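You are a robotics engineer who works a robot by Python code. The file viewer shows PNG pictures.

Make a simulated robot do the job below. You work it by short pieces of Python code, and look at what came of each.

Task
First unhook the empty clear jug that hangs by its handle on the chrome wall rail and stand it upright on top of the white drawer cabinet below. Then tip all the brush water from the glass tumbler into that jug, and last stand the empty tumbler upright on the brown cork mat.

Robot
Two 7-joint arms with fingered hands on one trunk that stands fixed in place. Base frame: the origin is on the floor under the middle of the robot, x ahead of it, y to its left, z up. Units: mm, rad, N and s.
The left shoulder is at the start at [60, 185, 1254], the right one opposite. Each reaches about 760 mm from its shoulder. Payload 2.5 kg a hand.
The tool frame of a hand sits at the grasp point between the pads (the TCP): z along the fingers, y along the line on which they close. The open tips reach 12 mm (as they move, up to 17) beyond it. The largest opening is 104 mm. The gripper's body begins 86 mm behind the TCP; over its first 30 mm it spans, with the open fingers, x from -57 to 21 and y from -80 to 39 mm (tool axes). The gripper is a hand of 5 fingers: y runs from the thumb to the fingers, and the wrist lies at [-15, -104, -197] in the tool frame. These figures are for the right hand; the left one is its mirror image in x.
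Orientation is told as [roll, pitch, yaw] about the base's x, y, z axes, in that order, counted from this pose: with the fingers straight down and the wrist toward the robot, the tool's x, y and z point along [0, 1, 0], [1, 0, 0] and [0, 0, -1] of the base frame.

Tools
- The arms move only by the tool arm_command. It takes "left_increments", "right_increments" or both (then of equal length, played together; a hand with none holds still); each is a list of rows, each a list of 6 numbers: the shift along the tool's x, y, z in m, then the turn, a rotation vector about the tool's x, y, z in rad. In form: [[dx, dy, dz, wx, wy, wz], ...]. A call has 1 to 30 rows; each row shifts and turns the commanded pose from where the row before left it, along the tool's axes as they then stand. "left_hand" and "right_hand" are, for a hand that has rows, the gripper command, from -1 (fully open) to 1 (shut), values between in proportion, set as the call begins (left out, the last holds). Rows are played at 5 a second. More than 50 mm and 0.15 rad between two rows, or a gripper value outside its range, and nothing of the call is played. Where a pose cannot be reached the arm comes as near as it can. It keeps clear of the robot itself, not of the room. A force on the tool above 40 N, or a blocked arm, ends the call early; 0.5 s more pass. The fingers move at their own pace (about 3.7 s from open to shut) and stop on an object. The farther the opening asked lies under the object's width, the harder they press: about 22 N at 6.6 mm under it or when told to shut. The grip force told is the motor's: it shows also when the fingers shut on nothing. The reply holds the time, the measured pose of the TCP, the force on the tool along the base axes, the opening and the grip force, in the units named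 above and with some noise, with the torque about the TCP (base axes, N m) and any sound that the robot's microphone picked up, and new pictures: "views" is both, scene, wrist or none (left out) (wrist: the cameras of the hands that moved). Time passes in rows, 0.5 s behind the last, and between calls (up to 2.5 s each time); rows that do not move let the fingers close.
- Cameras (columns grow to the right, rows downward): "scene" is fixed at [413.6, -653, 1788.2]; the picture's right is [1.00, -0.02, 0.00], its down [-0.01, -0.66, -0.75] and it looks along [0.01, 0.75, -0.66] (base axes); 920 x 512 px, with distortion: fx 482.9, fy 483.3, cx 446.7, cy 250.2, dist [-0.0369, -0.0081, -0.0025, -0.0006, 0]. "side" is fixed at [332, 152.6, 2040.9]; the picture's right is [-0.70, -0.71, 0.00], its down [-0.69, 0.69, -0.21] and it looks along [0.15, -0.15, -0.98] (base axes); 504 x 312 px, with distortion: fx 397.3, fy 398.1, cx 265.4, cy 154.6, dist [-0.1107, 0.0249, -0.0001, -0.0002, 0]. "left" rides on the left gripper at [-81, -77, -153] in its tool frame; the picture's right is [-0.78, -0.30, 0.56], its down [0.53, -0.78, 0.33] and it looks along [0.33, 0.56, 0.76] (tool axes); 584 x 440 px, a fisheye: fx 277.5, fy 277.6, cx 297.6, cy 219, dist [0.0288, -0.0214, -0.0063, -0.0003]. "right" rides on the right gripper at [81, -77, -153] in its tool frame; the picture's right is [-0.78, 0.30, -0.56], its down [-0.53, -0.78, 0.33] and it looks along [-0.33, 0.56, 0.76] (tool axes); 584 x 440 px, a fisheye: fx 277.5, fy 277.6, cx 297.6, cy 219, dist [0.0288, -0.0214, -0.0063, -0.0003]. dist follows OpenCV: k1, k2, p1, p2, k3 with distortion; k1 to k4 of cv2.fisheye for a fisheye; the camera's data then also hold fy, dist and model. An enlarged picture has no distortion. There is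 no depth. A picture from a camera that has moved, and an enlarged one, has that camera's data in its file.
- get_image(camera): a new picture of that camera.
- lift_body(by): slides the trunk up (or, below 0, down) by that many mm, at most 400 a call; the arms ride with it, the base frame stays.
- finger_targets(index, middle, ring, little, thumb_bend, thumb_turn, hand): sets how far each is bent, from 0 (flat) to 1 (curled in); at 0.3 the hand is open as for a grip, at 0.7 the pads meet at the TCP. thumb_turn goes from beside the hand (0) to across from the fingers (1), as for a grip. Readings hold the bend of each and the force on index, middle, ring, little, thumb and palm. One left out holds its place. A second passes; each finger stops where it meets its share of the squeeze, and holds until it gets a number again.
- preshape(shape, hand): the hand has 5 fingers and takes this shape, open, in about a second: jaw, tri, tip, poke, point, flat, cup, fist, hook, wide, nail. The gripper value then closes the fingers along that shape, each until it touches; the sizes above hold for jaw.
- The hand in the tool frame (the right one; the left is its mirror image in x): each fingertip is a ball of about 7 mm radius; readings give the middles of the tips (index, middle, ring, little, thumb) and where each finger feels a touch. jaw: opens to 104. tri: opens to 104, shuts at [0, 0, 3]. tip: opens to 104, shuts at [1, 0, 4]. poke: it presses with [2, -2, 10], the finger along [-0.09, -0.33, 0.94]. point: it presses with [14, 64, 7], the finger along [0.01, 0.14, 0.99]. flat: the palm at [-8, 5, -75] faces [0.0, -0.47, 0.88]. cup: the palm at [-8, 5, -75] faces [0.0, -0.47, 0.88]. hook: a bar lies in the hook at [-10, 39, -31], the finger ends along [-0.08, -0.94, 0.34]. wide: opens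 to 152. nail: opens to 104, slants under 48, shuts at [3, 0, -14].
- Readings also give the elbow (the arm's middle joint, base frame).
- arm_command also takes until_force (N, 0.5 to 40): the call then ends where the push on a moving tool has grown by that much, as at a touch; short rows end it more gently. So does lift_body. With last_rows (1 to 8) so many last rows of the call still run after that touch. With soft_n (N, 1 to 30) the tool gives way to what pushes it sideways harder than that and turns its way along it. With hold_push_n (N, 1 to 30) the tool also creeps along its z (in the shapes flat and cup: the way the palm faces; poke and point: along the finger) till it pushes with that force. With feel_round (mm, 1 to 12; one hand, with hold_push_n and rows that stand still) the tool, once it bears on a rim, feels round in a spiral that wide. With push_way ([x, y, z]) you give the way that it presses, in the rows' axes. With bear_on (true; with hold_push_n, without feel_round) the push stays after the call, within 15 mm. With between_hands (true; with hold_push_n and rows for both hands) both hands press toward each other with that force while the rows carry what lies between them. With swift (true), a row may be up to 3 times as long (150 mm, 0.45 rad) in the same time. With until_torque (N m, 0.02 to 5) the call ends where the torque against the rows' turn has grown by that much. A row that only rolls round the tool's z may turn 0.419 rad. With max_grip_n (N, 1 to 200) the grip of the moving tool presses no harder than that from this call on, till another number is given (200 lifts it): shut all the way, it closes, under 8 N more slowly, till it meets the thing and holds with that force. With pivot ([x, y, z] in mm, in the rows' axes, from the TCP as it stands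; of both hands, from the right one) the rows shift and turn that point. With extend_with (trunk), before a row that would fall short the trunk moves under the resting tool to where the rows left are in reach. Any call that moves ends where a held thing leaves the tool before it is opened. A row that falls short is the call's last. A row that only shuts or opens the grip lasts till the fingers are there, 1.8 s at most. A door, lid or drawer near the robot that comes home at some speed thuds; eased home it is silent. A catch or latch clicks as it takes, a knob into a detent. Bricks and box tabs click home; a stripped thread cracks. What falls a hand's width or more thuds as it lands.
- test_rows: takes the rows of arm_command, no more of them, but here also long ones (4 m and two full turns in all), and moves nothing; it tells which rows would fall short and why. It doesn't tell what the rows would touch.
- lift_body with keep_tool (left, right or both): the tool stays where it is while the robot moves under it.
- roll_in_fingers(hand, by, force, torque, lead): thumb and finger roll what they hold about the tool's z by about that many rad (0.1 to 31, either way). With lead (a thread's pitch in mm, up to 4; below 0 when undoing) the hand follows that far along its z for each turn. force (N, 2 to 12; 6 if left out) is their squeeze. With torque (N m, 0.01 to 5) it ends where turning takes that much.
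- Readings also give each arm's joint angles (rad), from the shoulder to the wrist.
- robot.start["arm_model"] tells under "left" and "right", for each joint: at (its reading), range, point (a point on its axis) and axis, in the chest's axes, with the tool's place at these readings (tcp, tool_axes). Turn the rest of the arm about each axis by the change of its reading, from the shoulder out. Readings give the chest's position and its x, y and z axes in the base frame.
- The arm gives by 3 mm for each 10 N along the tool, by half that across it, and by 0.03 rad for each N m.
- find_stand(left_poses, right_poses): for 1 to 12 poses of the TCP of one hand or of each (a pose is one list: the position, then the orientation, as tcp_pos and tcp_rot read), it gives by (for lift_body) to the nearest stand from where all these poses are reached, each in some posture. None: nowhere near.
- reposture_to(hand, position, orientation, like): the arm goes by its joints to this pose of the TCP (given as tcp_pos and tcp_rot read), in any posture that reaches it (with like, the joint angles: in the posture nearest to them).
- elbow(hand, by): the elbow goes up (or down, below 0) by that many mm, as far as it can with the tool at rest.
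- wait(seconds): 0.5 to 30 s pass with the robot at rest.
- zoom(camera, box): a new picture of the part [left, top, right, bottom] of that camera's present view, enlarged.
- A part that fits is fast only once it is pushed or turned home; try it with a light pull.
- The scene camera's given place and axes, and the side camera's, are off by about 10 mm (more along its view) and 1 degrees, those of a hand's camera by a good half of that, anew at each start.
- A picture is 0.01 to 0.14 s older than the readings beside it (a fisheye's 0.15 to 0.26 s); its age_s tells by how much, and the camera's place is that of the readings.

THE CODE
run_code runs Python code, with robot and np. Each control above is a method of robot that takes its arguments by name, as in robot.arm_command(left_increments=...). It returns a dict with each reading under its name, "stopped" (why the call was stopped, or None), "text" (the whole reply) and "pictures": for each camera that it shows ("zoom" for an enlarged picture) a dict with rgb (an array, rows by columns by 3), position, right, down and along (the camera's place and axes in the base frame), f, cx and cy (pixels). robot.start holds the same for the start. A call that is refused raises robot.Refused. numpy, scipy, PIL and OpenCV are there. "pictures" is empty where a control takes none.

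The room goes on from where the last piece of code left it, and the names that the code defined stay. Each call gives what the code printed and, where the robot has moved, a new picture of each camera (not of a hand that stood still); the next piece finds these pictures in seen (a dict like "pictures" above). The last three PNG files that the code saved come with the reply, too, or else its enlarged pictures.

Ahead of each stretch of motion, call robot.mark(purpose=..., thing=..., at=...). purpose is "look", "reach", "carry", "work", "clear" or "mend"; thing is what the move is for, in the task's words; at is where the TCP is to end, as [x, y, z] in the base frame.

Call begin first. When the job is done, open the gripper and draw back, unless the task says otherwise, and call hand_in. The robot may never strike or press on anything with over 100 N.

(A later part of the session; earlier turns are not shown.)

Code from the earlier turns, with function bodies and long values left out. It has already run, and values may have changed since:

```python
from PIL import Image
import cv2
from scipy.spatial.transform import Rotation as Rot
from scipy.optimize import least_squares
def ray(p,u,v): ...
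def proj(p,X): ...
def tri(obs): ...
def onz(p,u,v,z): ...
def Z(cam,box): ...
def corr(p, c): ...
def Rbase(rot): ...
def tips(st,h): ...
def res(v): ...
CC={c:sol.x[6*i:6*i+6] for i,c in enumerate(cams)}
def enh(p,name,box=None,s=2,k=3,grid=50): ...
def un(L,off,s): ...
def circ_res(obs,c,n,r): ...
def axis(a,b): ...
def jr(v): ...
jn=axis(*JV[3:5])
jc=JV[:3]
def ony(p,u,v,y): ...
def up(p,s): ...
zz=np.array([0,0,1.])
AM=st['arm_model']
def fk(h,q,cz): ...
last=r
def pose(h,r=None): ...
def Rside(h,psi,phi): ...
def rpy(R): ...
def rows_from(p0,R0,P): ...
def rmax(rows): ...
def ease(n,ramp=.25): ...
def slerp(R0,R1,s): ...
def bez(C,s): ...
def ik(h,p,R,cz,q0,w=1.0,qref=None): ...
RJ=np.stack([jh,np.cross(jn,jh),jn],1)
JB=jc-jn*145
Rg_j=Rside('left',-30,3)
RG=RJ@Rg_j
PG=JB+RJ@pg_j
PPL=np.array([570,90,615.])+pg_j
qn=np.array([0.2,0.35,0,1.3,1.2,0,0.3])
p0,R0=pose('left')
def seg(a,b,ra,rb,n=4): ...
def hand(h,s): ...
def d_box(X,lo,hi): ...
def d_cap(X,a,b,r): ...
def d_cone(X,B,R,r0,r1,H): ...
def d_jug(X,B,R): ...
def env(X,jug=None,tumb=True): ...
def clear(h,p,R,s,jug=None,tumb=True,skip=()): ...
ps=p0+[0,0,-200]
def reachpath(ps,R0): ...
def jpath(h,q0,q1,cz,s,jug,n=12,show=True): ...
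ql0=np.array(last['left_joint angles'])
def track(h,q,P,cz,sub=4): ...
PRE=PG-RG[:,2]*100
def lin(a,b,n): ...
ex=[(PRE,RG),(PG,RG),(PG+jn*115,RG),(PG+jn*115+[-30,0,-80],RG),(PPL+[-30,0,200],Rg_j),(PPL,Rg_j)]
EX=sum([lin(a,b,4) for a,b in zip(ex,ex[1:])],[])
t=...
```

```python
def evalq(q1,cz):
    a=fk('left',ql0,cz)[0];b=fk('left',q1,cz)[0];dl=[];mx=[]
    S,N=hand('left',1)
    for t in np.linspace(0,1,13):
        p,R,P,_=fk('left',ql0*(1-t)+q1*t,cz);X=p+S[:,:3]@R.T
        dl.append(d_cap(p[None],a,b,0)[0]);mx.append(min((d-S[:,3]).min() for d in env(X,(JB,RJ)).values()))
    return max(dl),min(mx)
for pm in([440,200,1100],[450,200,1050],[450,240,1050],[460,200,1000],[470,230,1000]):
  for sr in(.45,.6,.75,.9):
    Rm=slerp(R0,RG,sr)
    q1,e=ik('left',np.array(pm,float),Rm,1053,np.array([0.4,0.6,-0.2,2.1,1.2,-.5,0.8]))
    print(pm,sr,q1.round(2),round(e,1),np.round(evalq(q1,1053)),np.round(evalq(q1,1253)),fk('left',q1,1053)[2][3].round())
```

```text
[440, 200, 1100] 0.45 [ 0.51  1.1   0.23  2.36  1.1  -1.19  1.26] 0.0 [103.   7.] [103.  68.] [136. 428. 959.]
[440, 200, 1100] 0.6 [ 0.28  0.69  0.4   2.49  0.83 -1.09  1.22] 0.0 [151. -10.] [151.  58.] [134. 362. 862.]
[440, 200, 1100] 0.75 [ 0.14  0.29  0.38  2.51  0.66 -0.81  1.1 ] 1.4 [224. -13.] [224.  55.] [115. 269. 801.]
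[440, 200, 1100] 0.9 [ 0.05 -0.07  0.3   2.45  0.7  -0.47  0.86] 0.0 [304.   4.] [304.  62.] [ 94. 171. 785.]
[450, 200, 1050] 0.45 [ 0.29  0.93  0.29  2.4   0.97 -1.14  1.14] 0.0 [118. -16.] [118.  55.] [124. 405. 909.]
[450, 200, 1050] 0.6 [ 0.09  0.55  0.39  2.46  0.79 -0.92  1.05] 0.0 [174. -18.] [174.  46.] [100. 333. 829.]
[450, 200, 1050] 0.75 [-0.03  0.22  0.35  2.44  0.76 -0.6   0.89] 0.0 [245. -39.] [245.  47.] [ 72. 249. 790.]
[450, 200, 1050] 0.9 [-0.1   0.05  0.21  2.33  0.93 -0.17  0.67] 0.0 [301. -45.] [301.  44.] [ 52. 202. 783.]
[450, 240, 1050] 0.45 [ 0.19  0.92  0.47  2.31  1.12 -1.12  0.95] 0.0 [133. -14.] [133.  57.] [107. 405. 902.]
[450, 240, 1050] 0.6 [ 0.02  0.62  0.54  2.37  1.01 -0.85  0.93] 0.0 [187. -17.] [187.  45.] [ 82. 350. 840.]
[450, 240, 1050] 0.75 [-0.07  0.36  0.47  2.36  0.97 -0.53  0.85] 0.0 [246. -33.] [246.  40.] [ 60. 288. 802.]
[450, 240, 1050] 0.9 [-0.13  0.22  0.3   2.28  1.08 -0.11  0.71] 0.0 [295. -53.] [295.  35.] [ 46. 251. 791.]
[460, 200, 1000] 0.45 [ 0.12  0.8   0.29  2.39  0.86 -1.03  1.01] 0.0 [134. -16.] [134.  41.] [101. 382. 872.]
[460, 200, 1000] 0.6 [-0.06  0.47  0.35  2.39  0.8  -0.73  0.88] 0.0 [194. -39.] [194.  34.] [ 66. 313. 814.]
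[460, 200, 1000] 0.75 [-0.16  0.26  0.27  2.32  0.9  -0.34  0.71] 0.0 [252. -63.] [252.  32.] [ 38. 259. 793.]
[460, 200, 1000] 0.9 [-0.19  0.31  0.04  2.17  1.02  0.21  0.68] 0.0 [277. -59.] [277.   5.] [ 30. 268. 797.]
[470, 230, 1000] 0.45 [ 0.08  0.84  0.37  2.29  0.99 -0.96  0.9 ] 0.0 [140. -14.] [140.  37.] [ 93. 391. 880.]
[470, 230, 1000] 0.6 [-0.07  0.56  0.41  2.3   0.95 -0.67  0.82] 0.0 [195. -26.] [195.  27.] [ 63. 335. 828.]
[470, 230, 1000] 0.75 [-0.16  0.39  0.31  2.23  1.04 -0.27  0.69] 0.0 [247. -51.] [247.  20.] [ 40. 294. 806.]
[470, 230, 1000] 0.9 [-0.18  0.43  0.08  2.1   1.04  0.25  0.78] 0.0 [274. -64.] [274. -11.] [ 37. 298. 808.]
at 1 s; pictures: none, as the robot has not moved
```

```python
import time
def mk(v,n=20):
    return [(bez([ps,ps+(PRE-ps)/3+v[:3]*100,ps+(PRE-ps)*2/3+v[3:6]*100,PRE],s),Rot.from_rotvec(v[6:9]*4*s*(1-s)).as_matrix()@slerp(R0,RG,s)) for s in (np.arange(1,n+1)/n if n==20 else ease(n))]
SL,_=hand('left',1)
def cost(v):
    P=mk(v);Q=track('left',ql0,P,1053,sub=1)
    cl=np.array([min((d-SL[:,3]).min() for d in env(p+SL[:,:3]@R.T,(JB,RJ)).values()) for p,R in P])
    return np.r_[v*.25,np.maximum(0,55-cl)/10,np.maximum(0,Q[:,1]-1.15)*3,(Q[-1,1]-0.45)*2,np.maximum(0,np.abs(np.diff(Q,axis=0)).max(1)-.35)*3]
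t0=time.time()
for v0 in([0.3,-.6,0,-.3,0,0,0,0,0.4],[0,0,0,-.5,.3,0,0,-.4,0],[0,-.3,0,-.5,0,0,0,0,.7]):
    s=least_squares(cost,np.array(v0,float),diff_step=None,max_nfev=14,x_scale=.3);v=s.x;P=mk(v);Q=track('left',ql0,P,1053,sub=2)
    print(v,s.cost,Q[:,1].max(),Q[-1].round(2),min(clear('left',p,R,1,(JB,RJ))[0][1] for p,R in P),time.time()-t0)
    if time.time()-t0>35:break
```

```text
[ 0.432 -0.623 -0.849 -0.708 -0.098  0.195 -0.176  0.173  0.283] 1.6604965039091397 2.56563 [-1.15  2.57  0.02  1.84 -1.41 -2.01  3.  ] (55.5, 'thumb') 2.522357940673828
[ 1.056 -1.54   0.048 -0.686  0.658  0.543 -0.2   -0.481 -0.392] 0.18324060282459698 1.2081440060568145 [ 0.31  0.47 -0.64  1.72  1.36  0.91  0.52] (54.7, 'thumb') 5.3219993114471436
[ 0.177 -0.734 -0.038 -0.299  0.232 -0.677 -0.249  0.253  0.241] 1.969204935756862 2.5126533089445635 [-1.15  2.51  0.58  2.51 -0.86 -2.01  3.  ] (54.6, 'index') 8.292652606964111
at 1 s; pictures: none, as the robot has not moved
```

```python
vbest=np.array([1.056,-1.54,0.048,-0.686,0.658,0.543,-0.2,-0.481,-0.392])
s=least_squares(cost,vbest,max_nfev=25,x_scale=.3);print(s.x,s.cost);vbest=s.x
P=mk(vbest,28);Q=track('left',ql0,P+EX,1053,sub=3)
pr,Rr=pose('right');SR,_=hand('right',0);XR=pr+[0,0,-200]+SR[:,:3]@Rr.T
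for i,(p,R) in enumerate(P+EX):
    X=p+SL[:,:3]@R.T;dd=(np.linalg.norm(X[:,None]-XR[None],axis=2)-SL[:,3:4]-SR[None,:,3]).min()
    if i<28 or i%4==3:print(i,p.round(),clear('left',p,R,1,(JB,RJ))[0],round(dd),Q[i].round(2),fk('left',Q[i],1053)[2][3].round())
rows=rows_from(ps,R0,P);print(rmax(rows))
t=robot.test_rows(left_increments=rows);print(t['text'].split('\n')[0][:250])
t=robot.test_rows(left_increments=rows_from(ps,R0,mk(vbest,24)+ex[1:]));print(t['text'].split('\n')[0][:250])
```

```text
[ 1.085 -0.921  0.711 -0.734  0.475  0.234 -0.503 -0.495 -0.382] 0.13689033321948488
0 [ 446.  190. 1293.] ('wall', (159.4, 'middle')) 138 [ 2.47  0.33 -1.22  0.62  1.37 -2.    0.29] [ 218.  255. 1262.]
1 [ 451.  185. 1291.] ('wall', (155.1, 'middle')) 143 [ 2.43  0.4  -1.18  0.73  1.39 -1.96  0.37] [ 221.  272. 1253.]
2 [ 460.  179. 1289.] ('wall', (149.0, 'middle')) 150 [ 2.37  0.49 -1.12  0.89  1.43 -1.88  0.47] [ 226.  295. 1237.]
3 [ 469.  171. 1284.] ('wall', (142.4, 'middle')) 161 [ 2.29  0.59 -1.06  1.07  1.47 -1.76  0.57] [ 230.  321. 1214.]
4 [ 479.  163. 1279.] ('wall', (136.7, 'middle')) 175 [ 2.17  0.71 -0.99  1.25  1.5  -1.6   0.67] [ 232.  348. 1184.]
5 [ 488.  156. 1271.] ('wall', (130.0, 'ring')) 193 [ 2.03  0.82 -0.92  1.42  1.52 -1.41  0.75] [ 230.  372. 1151.]
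6 [ 495.  151. 1262.] ('wall', (125.1, 'ring')) 212 [ 1.87  0.93 -0.85  1.57  1.54 -1.19  0.81] [ 223.  392. 1117.]
7 [ 500.  147. 1252.] ('wall', (121.9, 'ring')) 233 [ 1.71  1.02 -0.8   1.7   1.55 -0.95  0.85] [ 211.  407. 1087.]
8 [ 503.  145. 1241.] ('wall', (120.4, 'ring')) 255 [ 1.54  1.09 -0.77  1.79  1.56 -0.71  0.89] [ 197.  419. 1063.]
9 [ 505.  144. 1230.] ('wall', (120.1, 'ring')) 276 [ 1.38  1.15 -0.75  1.86  1.56 -0.46  0.92] [ 183.  426. 1044.]
10 [ 505.  145. 1217.] ('rail', (115.4, 'little')) 284 [ 1.24  1.19 -0.74  1.91  1.54 -0.24  0.94] [ 173.  430. 1030.]
11 [ 504.  146. 1203.] ('rail', (100.2, 'little')) 284 [ 1.1   1.2  -0.71  1.94  1.45 -0.04  1.04] [ 166.  431. 1015.]
12 [ 502.  147. 1189.] ('rail', (85.6, 'little')) 286 [ 0.83  1.1  -0.5   1.96  1.32  0.02  1.09] [169. 421. 978.]
13 [ 500.  150. 1175.] ('rail', (72.5, 'little')) 288 [ 0.69  1.04 -0.43  1.97  1.31  0.12  1.05] [166. 413. 952.]
14 [ 498.  152. 1159.] ('rail', (62.0, 'little')) 292 [ 0.59  0.99 -0.41  1.97  1.3   0.23  1.03] [162. 406. 934.]
15 [ 496.  155. 1144.] ('rail', (55.8, 'little')) 297 [ 0.51  0.94 -0.41  1.97  1.29  0.33  1.02] [157. 399. 918.]
16 [ 494.  157. 1127.] ('rail', (55.1, 'little')) 302 [ 0.45  0.9  -0.41  1.97  1.28  0.41  1.  ] [152. 391. 903.]
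17 [ 493.  159. 1111.] ('jug', (56.8, 'ring')) 308 [ 0.39  0.85 -0.42  1.96  1.27  0.48  0.98] [147. 382. 889.]
18 [ 493.  160. 1094.] ('jug', (54.3, 'ring')) 313 [ 0.34  0.8  -0.43  1.96  1.26  0.54  0.95] [142. 373. 876.]
19 [ 494.  161. 1077.] ('jug', (54.8, 'thumb')) 319 [ 0.3   0.75 -0.43  1.94  1.26  0.59  0.91] [138. 362. 863.]
20 [ 496.  161. 1060.] ('jug', (54.8, 'thumb')) 324 [ 0.26  0.69 -0.44  1.93  1.26  0.63  0.87] [133. 349. 851.]
21 [ 500.  159. 1043.] ('jug', (56.1, 'thumb')) 329 [ 0.24  0.62 -0.45  1.9   1.25  0.67  0.81] [131. 336. 839.]
22 [ 506.  156. 1027.] ('jug', (58.9, 'thumb')) 333 [ 0.22  0.56 -0.46  1.87  1.25  0.7   0.75] [129. 321. 829.]
23 [ 512.  153. 1013.] ('jug', (63.4, 'thumb')) 337 [ 0.22  0.5  -0.47  1.83  1.24  0.72  0.69] [130. 306. 821.]
24 [ 519.  149. 1001.] ('jug', (69.0, 'thumb')) 341 [ 0.22  0.44 -0.48  1.79  1.23  0.75  0.64] [131. 292. 815.]
25 [525. 145. 992.] ('jug', (71.1, 'index')) 344 [ 0.22  0.4  -0.49  1.76  1.22  0.76  0.6 ] [133. 282. 811.]
26 [529. 142. 987.] ('jug', (70.2, 'index')) 346 [ 0.23  0.37 -0.49  1.73  1.22  0.78  0.58] [135. 275. 809.]
27 [531. 141. 985.] ('jug', (69.9, 'index')) 347 [ 0.23  0.36 -0.49  1.72  1.21  0.78  0.57] [136. 272. 808.]
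31 [ 600.   92. 1038.] ('jug', (3.7, 'thumb')) 287 [ 0.52  0.15 -0.51  1.49  1.26  0.68  0.44] [208. 217. 828.]
35 [ 525.   92. 1125.] ('jug', (10.2, 'little')) 212 [ 0.37  0.01 -0.33  2.    1.79  0.46 -0.36] [176. 181. 808.]
39 [ 495.   92. 1045.] ('jug', (16.3, 'middle')) 269 [ 0.16  0.15 -0.44  1.99  1.32  0.6   0.17] [120. 217. 791.]
43 [542.  83. 888.] ('jug', (74.8, 'index')) 319 [ 0.08  0.06 -0.41  1.99  2.32  0.75 -0.81] [100. 194. 785.]
47 [572.  83. 688.] ('mat', (14.7, 'palm')) 482 [ 0.2   0.05 -0.5   1.06  1.26  0.62  0.53] [132. 188. 792.]
(28, np.float64(17.5), np.float64(0.177))
every row is in reach
every row is in reach
at 1 s; pictures: scene, side
```

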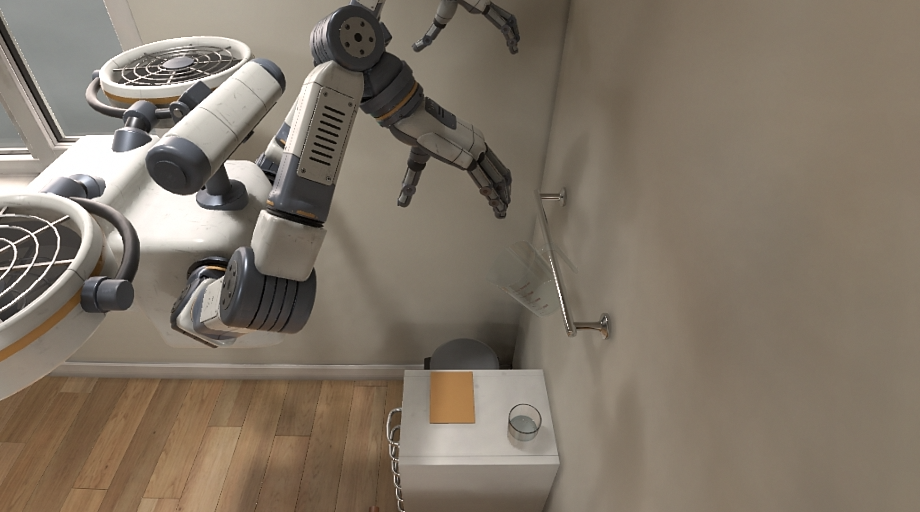

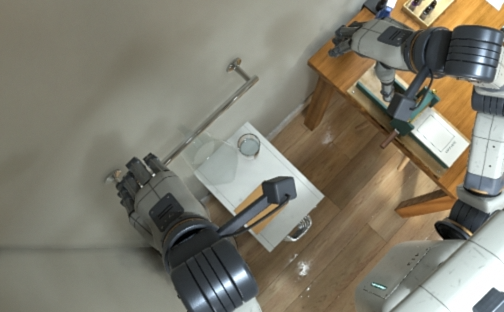

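```python
TB=np.array([606.4,-46.6,615.]);JP=np.array([570,90,615.])
def Rz(a):return Rot.from_euler('z',a,degrees=True).as_matrix()
def pour_pose(th,az,lam,lip,Rt_g,pt_g):
    # tumbler frame: x = heading of the hand; lip at azimuth lam in it; az = pour azimuth in the base
    d=np.array([np.cos(np.radians(az)),np.sin(np.radians(az)),0]);Rt=Rot.from_rotvec(np.cross(zz,d)*np.radians(th)).as_matrix()@Rz(az-lam)
    B=lip-Rt@np.array([40*np.cos(np.radians(lam)),40*np.sin(np.radians(lam)),92.5])
    return B+Rt@pt_g,Rt@Rt_g,B,Rt
Rt_g=Rside('right',0,18);pt_g=np.array([4,0,54.])
qr0=np.array(last['right_joint angles'])
def armclear(h,q,cz):
    P=fk(h,q,cz)[2];S=np.vstack([seg(P[1],P[3],50,52,8),seg(P[3],P[5],52,42,8)])
    D=env(S[:,:3]);k=min(D,key=lambda k:(D[k]-S[:,3]).min());return k,round((D[k]-S[:,3]).min())
for psi in(45,):
  RTG=Rz(psi)@Rt_g;PTG=TB+Rz(psi)@pt_g
  print(clear('right',PTG,RTG,0,(JP,np.eye(3)))[:4])
  qg,e=ik('right',PTG,RTG,1053,np.array([0.4,0.15,-.3,1.0,1.2,0.3,0.4]));print(qg,e,fk('right',qg,1053)[2][[3,5]],armclear('right',qg,1053))
  for az,lam in((100,55),(90,45),(85,53),(75,45),(95,40),(110,60)):
    d=np.array([np.cos(np.radians(az)),np.sin(np.radians(az)),0])
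    W=[(PTG,RTG)]+[pour_pose(th,az,lam,JP+[0,0,145+h]-d*o,Rt_g,pt_g)[:2] for th,o,h in((0,95,20),(45,30,55),(70,20,45),(90,15,30),(125,10,20))]
    P=sum([lin(a,b,8) for a,b in zip(W,W[1:])],[]);Q=track('right',qg,P,1053,2)
    print(az,lam,min(clear('right',p,R,-.55,(JP,np.eye(3)),False)[0][1] for p,R in P[8:]))
    for i in(7,15,31,39):
        w=P[i][0]+P[i][1]@[-15,-104,-197];print('   ',Q[i].round(2),fk('right',Q[i],1053)[2][3].round(),w.round(),round(np.linalg.norm(w-[60,-185,1053])),armclear('right',Q[i],1053))
```

```text
[('tumb', (2.6, 'index')), ('cab', (11.5, 'little')), ('jug', (30.7, 'thumb')), ('wall', (38.6, 'index'))]
[ 0.295 -0.135 -0.095  0.996  1.094  0.045  0.19 ] 0.02527168000816263 [[ 157.18  -146.776  803.033]
 [ 399.459 -105.867  715.615]] ('cab', 59)
100 55 (0.8, 'thumb')
    [ 0.19 -0.4   0.18  1.42  0.33 -0.32  0.6 ] [127. -83. 811.] [ 387. -102.  788.] 429 ('cab', 131)
    [ 0.18 -0.4  -0.23  1.58 -0.93 -0.48  1.15] [123. -75. 813.] [372. -15. 865.] 402 ('cab', 173)
    [ 0.23 -0.37 -0.46  1.42 -1.56 -0.59  1.08] [135. -80. 815.] [361.  46. 853.] 429 ('cab', 169)
    [ 0.31 -0.35 -0.62  1.21 -1.83 -0.69  0.87] [153. -82. 820.] [354.  85. 827.] 459 ('cab', 161)
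90 45 (5.9, 'thumb')
    [ 0.1  -0.4   0.14  1.53  0.32 -0.34  0.62] [104. -82. 806.] [ 364. -104.  788.] 411 ('cab', 131)
    [ 0.18 -0.4  -0.3   1.66 -0.88 -0.72  1.08] [124. -74. 814.] [364.  -5. 891.] 389 ('cab', 181)
    [ 0.35 -0.4  -0.57  1.37 -1.33 -0.97  0.89] [160. -70. 829.] [364.  83. 889.] 437 ('cab', 182)
    [ 0.6  -0.4  -0.89  0.97 -1.37 -1.21  0.71] [207. -65. 859.] [364. 144. 857.] 489 ('crank', 189)
85 53 (1.6, 'thumb')
    [ 0.01 -0.4  -0.05  1.54 -0.98 -0.31  1.97] [ 84. -79. 805.] [344. -56. 788.] 409 ('cab', 131)
    [ 0.17 -0.4  -0.42  1.54 -1.34 -0.82  1.57] [120. -72. 814.] [352.  35. 870.] 408 ('cab', 177)
    [ 0.36 -0.4  -0.63  1.23 -1.58 -1.05  1.18] [162. -69. 831.] [357. 102. 860.] 456 ('cab', 178)
    [ 0.61 -0.4  -0.94  0.87 -1.47 -1.25  0.88] [209. -65. 861.] [361. 145. 833.] 498 ('mat', 171)
75 45 (5.9, 'thumb')
    [-0.07 -0.4  -0.12  1.61 -1.15 -0.35  2.15] [ 62. -77. 805.] [320. -44. 788.] 397 ('cab', 131)
    [ 0.21 -0.4  -0.5   1.56 -1.26 -1.04  1.52] [128. -71. 817.] [346.  52. 891.] 405 ('cab', 183)
    [ 0.59 -0.4  -0.82  1.09 -1.24 -1.45  1.14] [207. -66. 859.] [369. 137. 889.] 475 ('crank', 189)
    [ 0.91 -0.4  -1.46  0.56 -0.74 -1.85  0.81] [252. -61. 907.] [384. 195. 857.] 537 ('mat', 154)
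95 40 (9.0, 'thumb')
    [ 0.21 -0.35  0.25  1.45  0.68 -0.54  0.24] [132. -97. 807.] [ 389. -139.  788.] 425 ('cab', 132)
    [ 0.23 -0.4  -0.19  1.68 -0.5  -0.73  0.69] [137. -76. 817.] [380. -34. 904.] 384 ('cab', 180)
    [ 0.36 -0.4  -0.51  1.44 -1.13 -0.92  0.65] [162. -71. 830.] [371.  66. 907.] 425 ('cab', 182)
    [ 0.56 -0.4  -0.82  1.06 -1.32 -1.14  0.57] [200. -66. 854.] [365. 136. 871.] 479 ('crank', 190)
110 60 (-1.0, 'thumb')
    [ 0.32 -0.4   0.29  1.28  0.58 -0.39  0.28] [158. -85. 821.] [ 416. -114.  788.] 449 ('cab', 131)
    [ 0.21 -0.4  -0.12  1.52 -0.59 -0.29  0.82] [132. -77. 815.] [387. -35. 852.] 412 ('cab', 167)
    [ 0.21 -0.32 -0.36  1.43 -1.72 -0.29  1.29] [131. -92. 809.] [371.  10. 834.] 427 ('cab', 158)
    [ 0.28 -0.22 -0.58  1.31 -2.04 -0.42  1.17] [ 148. -114.  807.] [361.  37. 811.] 445 ('cab', 147)
at 1 s; pictures: none, as the robot has not moved
```

```python
def timed(fn,v=30,w=.12,ramp=.2,N=200,nmin=3):
    ss=np.linspace(0,1,N+1);D=[fn(s) for s in ss]
    m=np.array([np.hypot(np.linalg.norm(b[0]-a[0])/v,Rot.from_matrix(a[1].T@b[1]).magnitude()/w) for a,b in zip(D,D[1:])])+1e-9
    c=np.r_[0,np.cumsum(m)];n=nmin
    while np.diff(np.r_[0,ease(n,ramp)]).max()*c[-1]>1:n+=1
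    return [fn(np.interp(e*c[-1],c,ss)) for e in ease(n,ramp)]
def show(r,h):
    print('stopped:',r['stopped'],'t',r['time_s'],'chest',r.get('chest position'))
    for l in r['text'].split('\n'):
        if l.startswith(h) or not l.startswith(('left','right','time','chest','trunk')):print(l)
def play(h,P,start=None,**kw):
    global last
    p,R=start or pose(h);rows=rows_from(p,R,P)
    last=robot.arm_command(**{h+'_increments':rows},**kw);show(last,h)
    p,R=pose(h);print('err',p-P[-1][0],Rot.from_matrix(R@P[-1][1].T).as_rotvec());return last
last=robot.lift_body(by=-200);show(last,'left')
ps,R0=pose('left');v=vbest
P=timed(lambda s:(bez([ps,ps+(PRE-ps)/3+v[:3]*100,ps+(PRE-ps)*2/3+v[3:6]*100,PRE],s),Rot.from_rotvec(v[6:9]*4*s*(1-s)).as_matrix()@slerp(R0,RG,s)),v=48,w=.148,ramp=.1)
rows=rows_from(ps,R0,P);print(rmax(rows))
if len(rows)<=30:
    t=robot.test_rows(left_increments=rows)['text'];print(t)
    if t.startswith('every'): play('left',P)
```

```text
stopped: None t 4.0 chest [0.2, -0.2, 1054.4]
left_tcp_pos: [443.2, 190.9, 1294.7]
left_tcp_rot: [0.0, 0.0, 0.001]
left_contact_force: [-0.5, 0.2, -0.7]
left_moment: [0.02, 0.03, 0.01]
left_width: 151.0
left_finger_force: 0.0
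left_shape: wide
left_bend: [0.14, 0.16, 0.13, 0.0, 0.0, 1.0]
left_finger forces: [0.0, 0.0, 0.1, 0.0, 0.0, 0.0]
left_fingertips: [[-6.7, 82.9, -13.2], [11.3, 83.2, -14.1], [27.8, 83.7, -17.2], [45.6, 75.3, -35.6], [1.0, -83.6, -15.8]]
left_joint angles: [2.482, 0.312, -1.241, 0.585, 1.363, -2.009, 0.269]
left_elbow: [215.9, 249.9, 1267.2]
(21, np.float64(32.3), np.float64(0.144))
every row is in reach
left fingertips at the last pose, as now bent (base frame): [[549.0, 221.0, 1008.0], [560.0, 220.0, 996.0], [568.0, 223.0, 980.0], [563.0, 227.0, 954.0], [489.0, 77.0, 949.0]]
stopped: None t 8.5 chest [-0.2, -0.1, 1054.6]
left_tcp_pos: [530.8, 140.3, 986.2]
left_tcp_rot: [-2.165, -0.334, 1.159]
left_contact_force: [0.1, 0.3, -0.6]
left_moment: [-0.04, 0.0, 0.01]
left_width: 151.0
left_finger_force: 0.0
left_shape: wide
left_bend: [0.14, 0.16, 0.13, 0.0, 0.0, 1.0]
left_finger forces: [0.0, 0.0, 0.1, 0.1, 0.0, 0.1]
left_fingertips: [[-6.7, 82.9, -13.2], [11.3, 83.2, -14.1], [27.8, 83.7, -17.2], [45.6, 75.3, -35.6], [1.0, -83.6, -15.8]]
left_joint angles: [0.223, 0.344, -0.475, 1.717, 1.182, 0.764, 0.586]
left_elbow: [134.8, 267.2, 806.5]
left joints allow a turn about the tool's z of: [4.014, -1.222]
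err [-0.11  -1.179  1.252] [ 0.001 -0.005  0.   ]
at 9 s; pictures: scene, right, left, side
```

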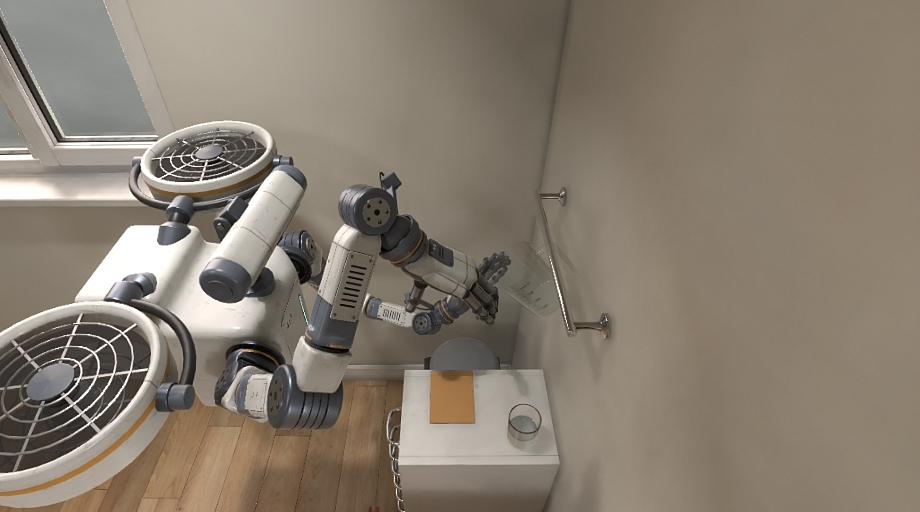

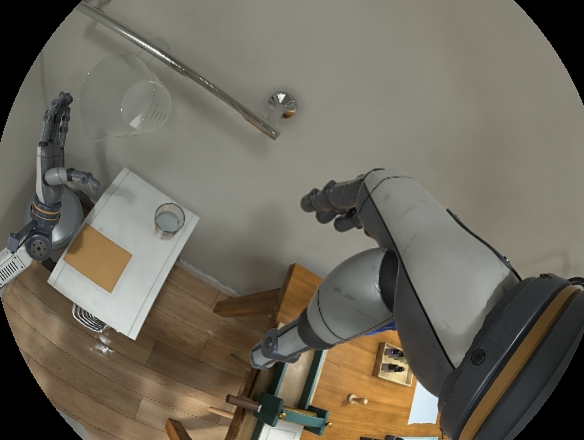

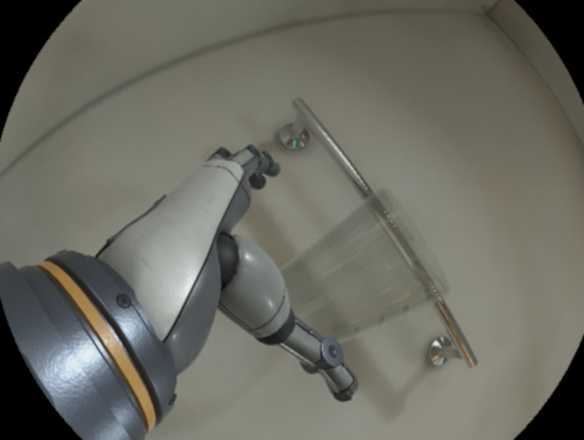

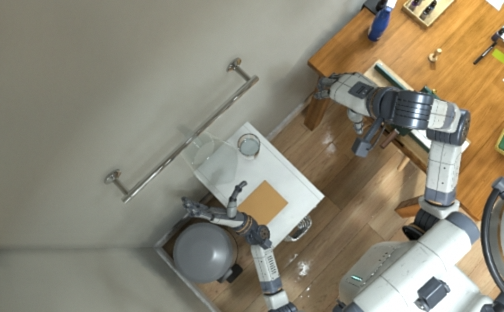

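```python
def ring(B,R,r,h,n=48):
    a=np.linspace(0,2*np.pi,n,endpoint=False);return B+np.stack([r*np.cos(a),r*np.sin(a),np.full(n,h)],1)@R.T
HAND=np.array([(57,0,135),(71,0,136),(85,0,134.5),(92.5,0,129),(97,0,119),(96,0,97),(94.5,0,67),(93,0,32),(-71,0,145)])
def jugpts(B,R):return np.vstack([ring(B,R,59.4,145),ring(B,R,48.4,2),ring(B,R,54,73,24),B+HAND@R.T])
RAIL=np.linspace([629.9,-120.6,1123.5],[631.4,319.8,1123.5],23)
def over(p,cam,X,name,k=3,s=1.5,X2=None):
    q=corr(p,CC[cam]);e=enh(p,None,s=s,k=k) if k else up(p,s)
    for XX,col in((X,(255,0,0)),(X2,(0,255,0))):
        if XX is None:continue
        for u,v in proj(q,XX):
            if abs(u)<5000 and abs(v)<5000:cv2.circle(e,(int(round((u+.5)*s-.5)),int(round((v+.5)*s-.5))),2,col,-1)
    Image.fromarray(e).save(name)
A_l=Z('left',[250,80,510,400]);A_r=Z('right',[40,20,220,200]);A_si=Z('side',[130,110,311,222])
X=np.vstack([jugpts(JB,RJ),RAIL]);T=tips(last,'left')
over(A_l,'left',X,'a.png',X2=T,s=2);over(A_r,'right',X,'b.png',X2=T);over(A_si,'side',X,'c.png',X2=T,s=2)
```

```text
at 9 s; pictures: a.png, b.png, c.png
```

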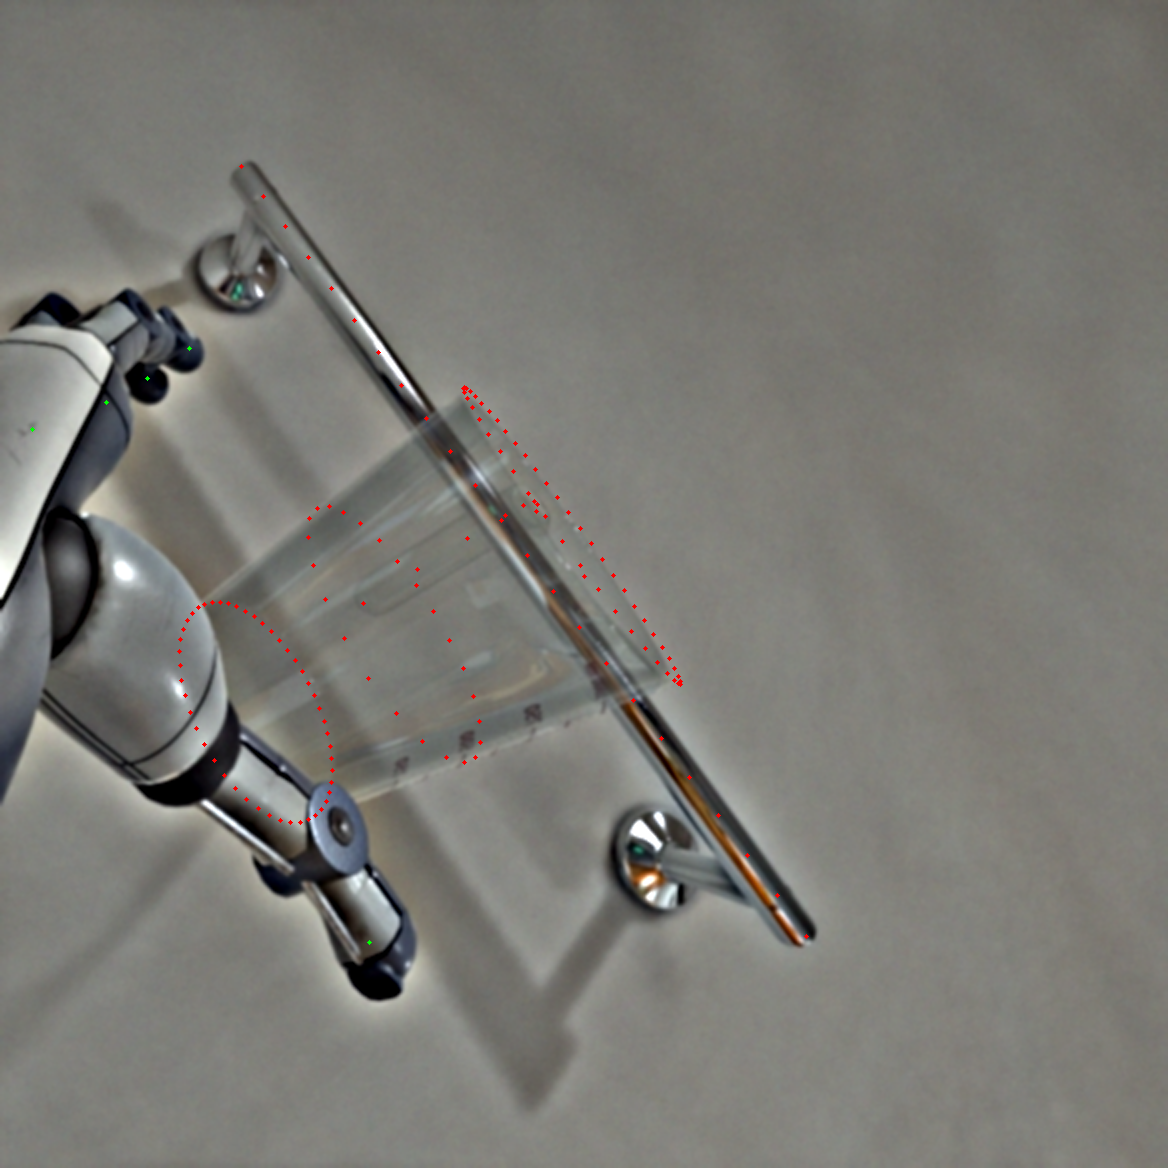

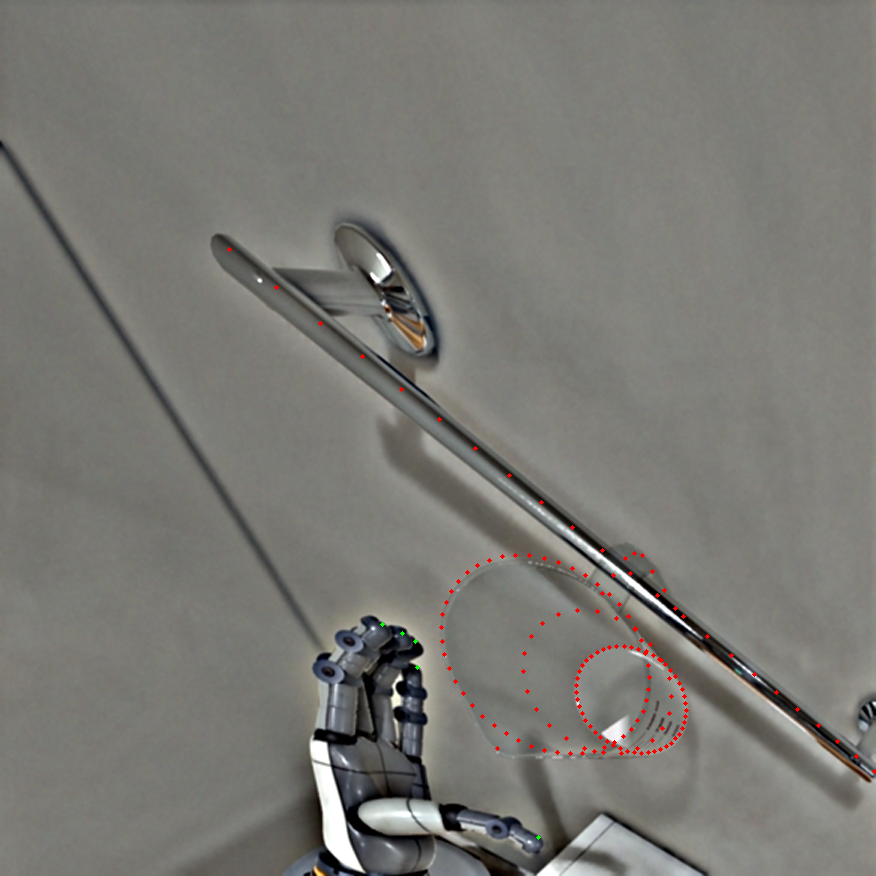

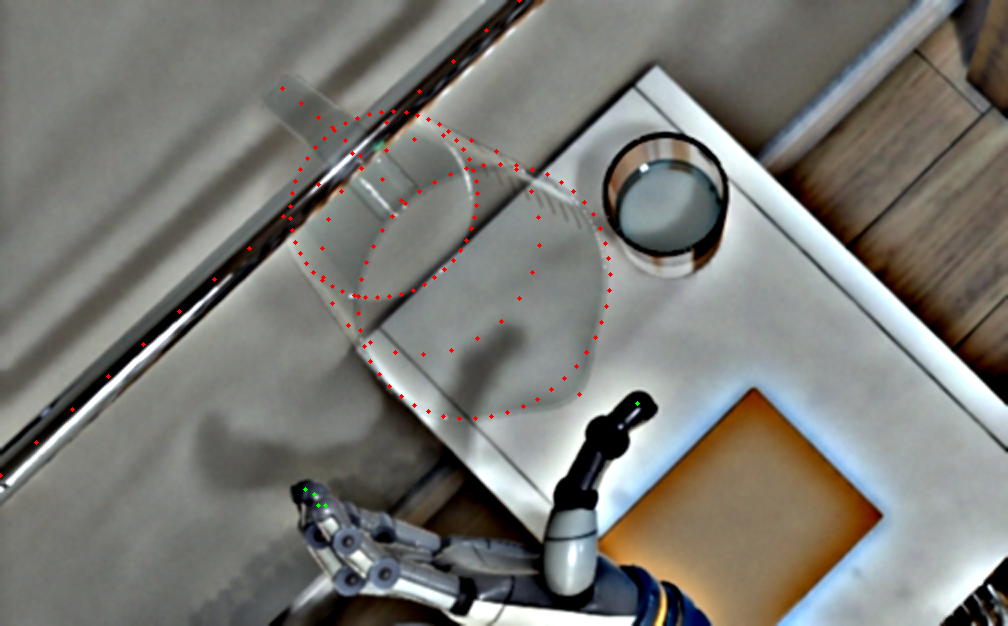

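```python
for cy,cz in((0,5),(2,0),(3,-3),(5,-5),(8,-7),(11,-9),(14,-10)):
    pg=np.array([0,0,73.])-Rg_j@np.array([0,cy,cz]);o=[]
    for f in('thumb','index','middle','ring','little'):
        for s in np.arange(1,-.6,-.02):
            S,N=hand('left',s);S=S[N==f];X=pg+S[:,:3]@Rg_j.T;d=d_cone(X,np.zeros(3),np.eye(3),48.4,59.4,145)-S[:,3]
            if d.min()<0:
                c=S[d.argmin()];o.append((f[0],round(float(s),2),round(np.degrees(np.arctan2(c[2]-cz,abs(c[1]-cy))))));break
    print(cy,cz,o)
```

```text
0 5 [('t', 0.3, -25), ('i', 0.28, -27), ('m', 0.06, -2), ('r', -0.06, -4), ('l', -0.2, -22)]
2 0 [('t', 0.38, -30), ('i', 0.42, -24), ('m', 0.14, 2), ('r', 0.06, -1), ('l', -0.04, -19)]
3 -3 [('t', 0.42, -27), ('i', 0.5, -30), ('m', 0.18, 4), ('r', 0.1, 2), ('l', 0.06, -22)]
5 -5 [('t', 0.36, -34), ('i', 0.6, -29), ('m', 0.28, 4), ('r', 0.2, 2), ('l', 0.16, -22)]
8 -7 [('t', 0.16, -31), ('i', 0.72, -29), ('m', 0.4, 4), ('r', 0.36, 2), ('l', 0.32, -22)]
11 -9 [('t', -0.06, -17), ('i', 0.92, -49), ('m', 0.54, 4), ('r', 0.5, 2), ('l', 0.46, -22)]
14 -10 [('t', -0.32, -14), ('i', 1.0, -50), ('m', 0.66, 3), ('r', 0.66, 1), ('l', 0.6, -18)]
at 9 s; pictures: none, as the robot has not moved
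```

```python
def line(a,b): return lambda s:(a[0]*(1-s)+b[0]*s,slerp(a[1],b[1],s))
JB=jc-jn*146
pg_j=np.array([0,0,72.])-Rg_j@np.array([0,5.5,-4.5]);PG=JB+RJ@pg_j
P=timed(line(pose('left'),(PG,RG)),v=16,ramp=.4)
play('left',P,max_grip_n=10)
last=robot.arm_command(left_increments=[[0]*6]*3,left_hand=1,max_grip_n=10);show(last,'left')
```

```text
stopped: None t 10.8 chest [-1.0, -0.3, 1053.6]
left_tcp_pos: [600.6, 92.4, 1033.2]
left_tcp_rot: [-2.159, -0.327, 1.153]
left_contact_force: [0.0, -0.2, 0.7]
left_moment: [0.0, -0.02, 0.03]
left_width: 151.0
left_finger_force: 0.0
left_shape: wide
left_bend: [0.14, 0.16, 0.13, 0.0, 0.0, 1.0]
left_finger forces: [0.0, 0.1, 0.0, 0.0, 0.0, 0.0]
left_fingertips: [[-6.7, 82.9, -13.2], [11.3, 83.2, -14.1], [27.8, 83.7, -17.2], [45.6, 75.3, -35.6], [1.0, -83.6, -15.8]]
left_joint angles: [0.506, 0.147, -0.496, 1.48, 1.23, 0.677, 0.469]
left_elbow: [205.5, 213.9, 829.4]
left joints allow a turn about the tool's z of: [4.014, -0.349]
err [ 0.074  1.053 -2.401] [-0.003  0.003 -0.004]
stopped: None t 13.5 chest [-1.0, -0.3, 1053.5]
left_tcp_pos: [600.3, 92.5, 1032.9]
left_tcp_rot: [-2.159, -0.329, 1.153]
left_contact_force: [-1.4, 0.9, 0.0]
left_mean force: [-0.18, -0.11, 0.08]
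left_moment: [0.0, -0.05, -0.01]
left_width: 109.2
left_finger_force: 9.3
left_shape: wide
left_bend: [0.3, 0.31, 0.32, 0.32, 0.38, 0.97]
left_finger forces: [4.8, 3.8, 2.8, 0.0, 11.8, 0.0]
left_fingertips: [[-6.0, 60.0, 1.4], [11.1, 58.3, 3.6], [27.4, 57.6, -0.2], [42.7, 55.7, -18.1], [-0.8, -60.7, 1.2]]
left_touch: [[-7.3, 53.5, -10.2], [10.3, 53.7, 4.5], [27.3, 52.3, 0.2], -, [-1.3, -53.4, -7.1]]
left_joint angles: [0.506, 0.147, -0.496, 1.48, 1.229, 0.679, 0.469]
left_elbow: [204.2, 216.5, 826.9]
left joints allow a turn about the tool's z of: [4.014, -0.349]
at 14 s; pictures: scene, left, side
```

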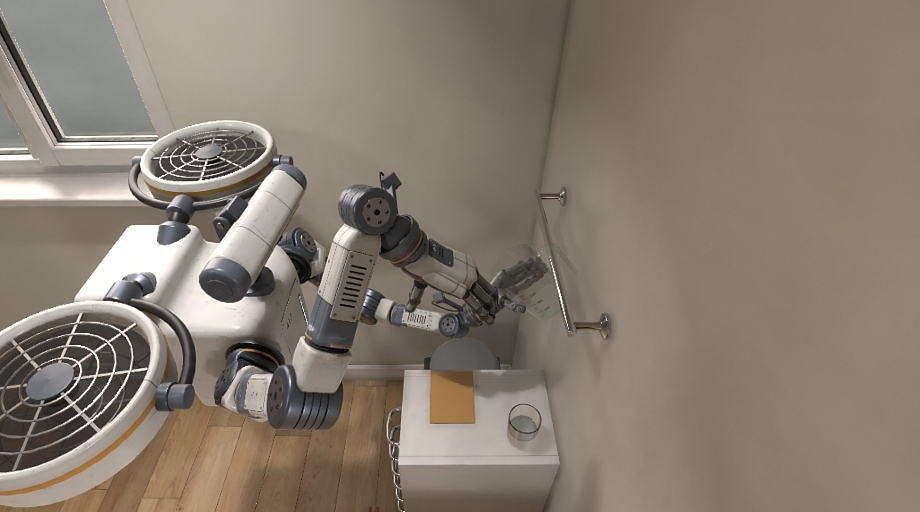

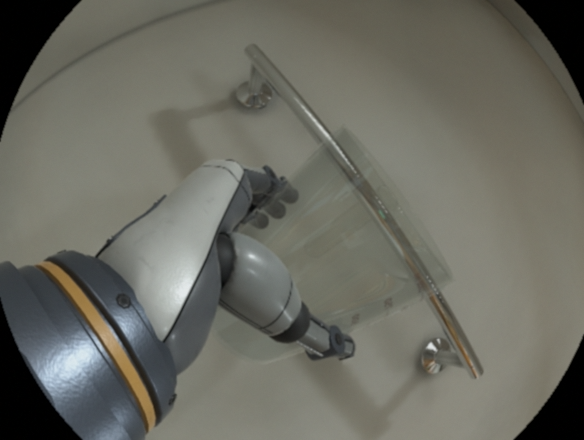

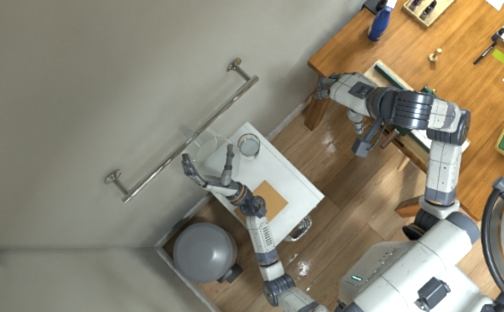

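```python
B_l=Z('left',[200,100,490,390]);B_r=Z('right',[65,20,195,150]);B_sc=Z('scene',[470,225,610,335])
X=np.vstack([jugpts(JB,RJ),RAIL]);T=tips(last,'left')
over(B_l,'left',X,'a.png',X2=T,s=2,k=4);over(B_r,'right',X,'b.png',X2=T,s=2,k=4);over(B_sc,'scene',X,'c.png',X2=T,s=1.6,k=4)
```

```text
at 14 s; pictures: a.png, b.png, c.png
```

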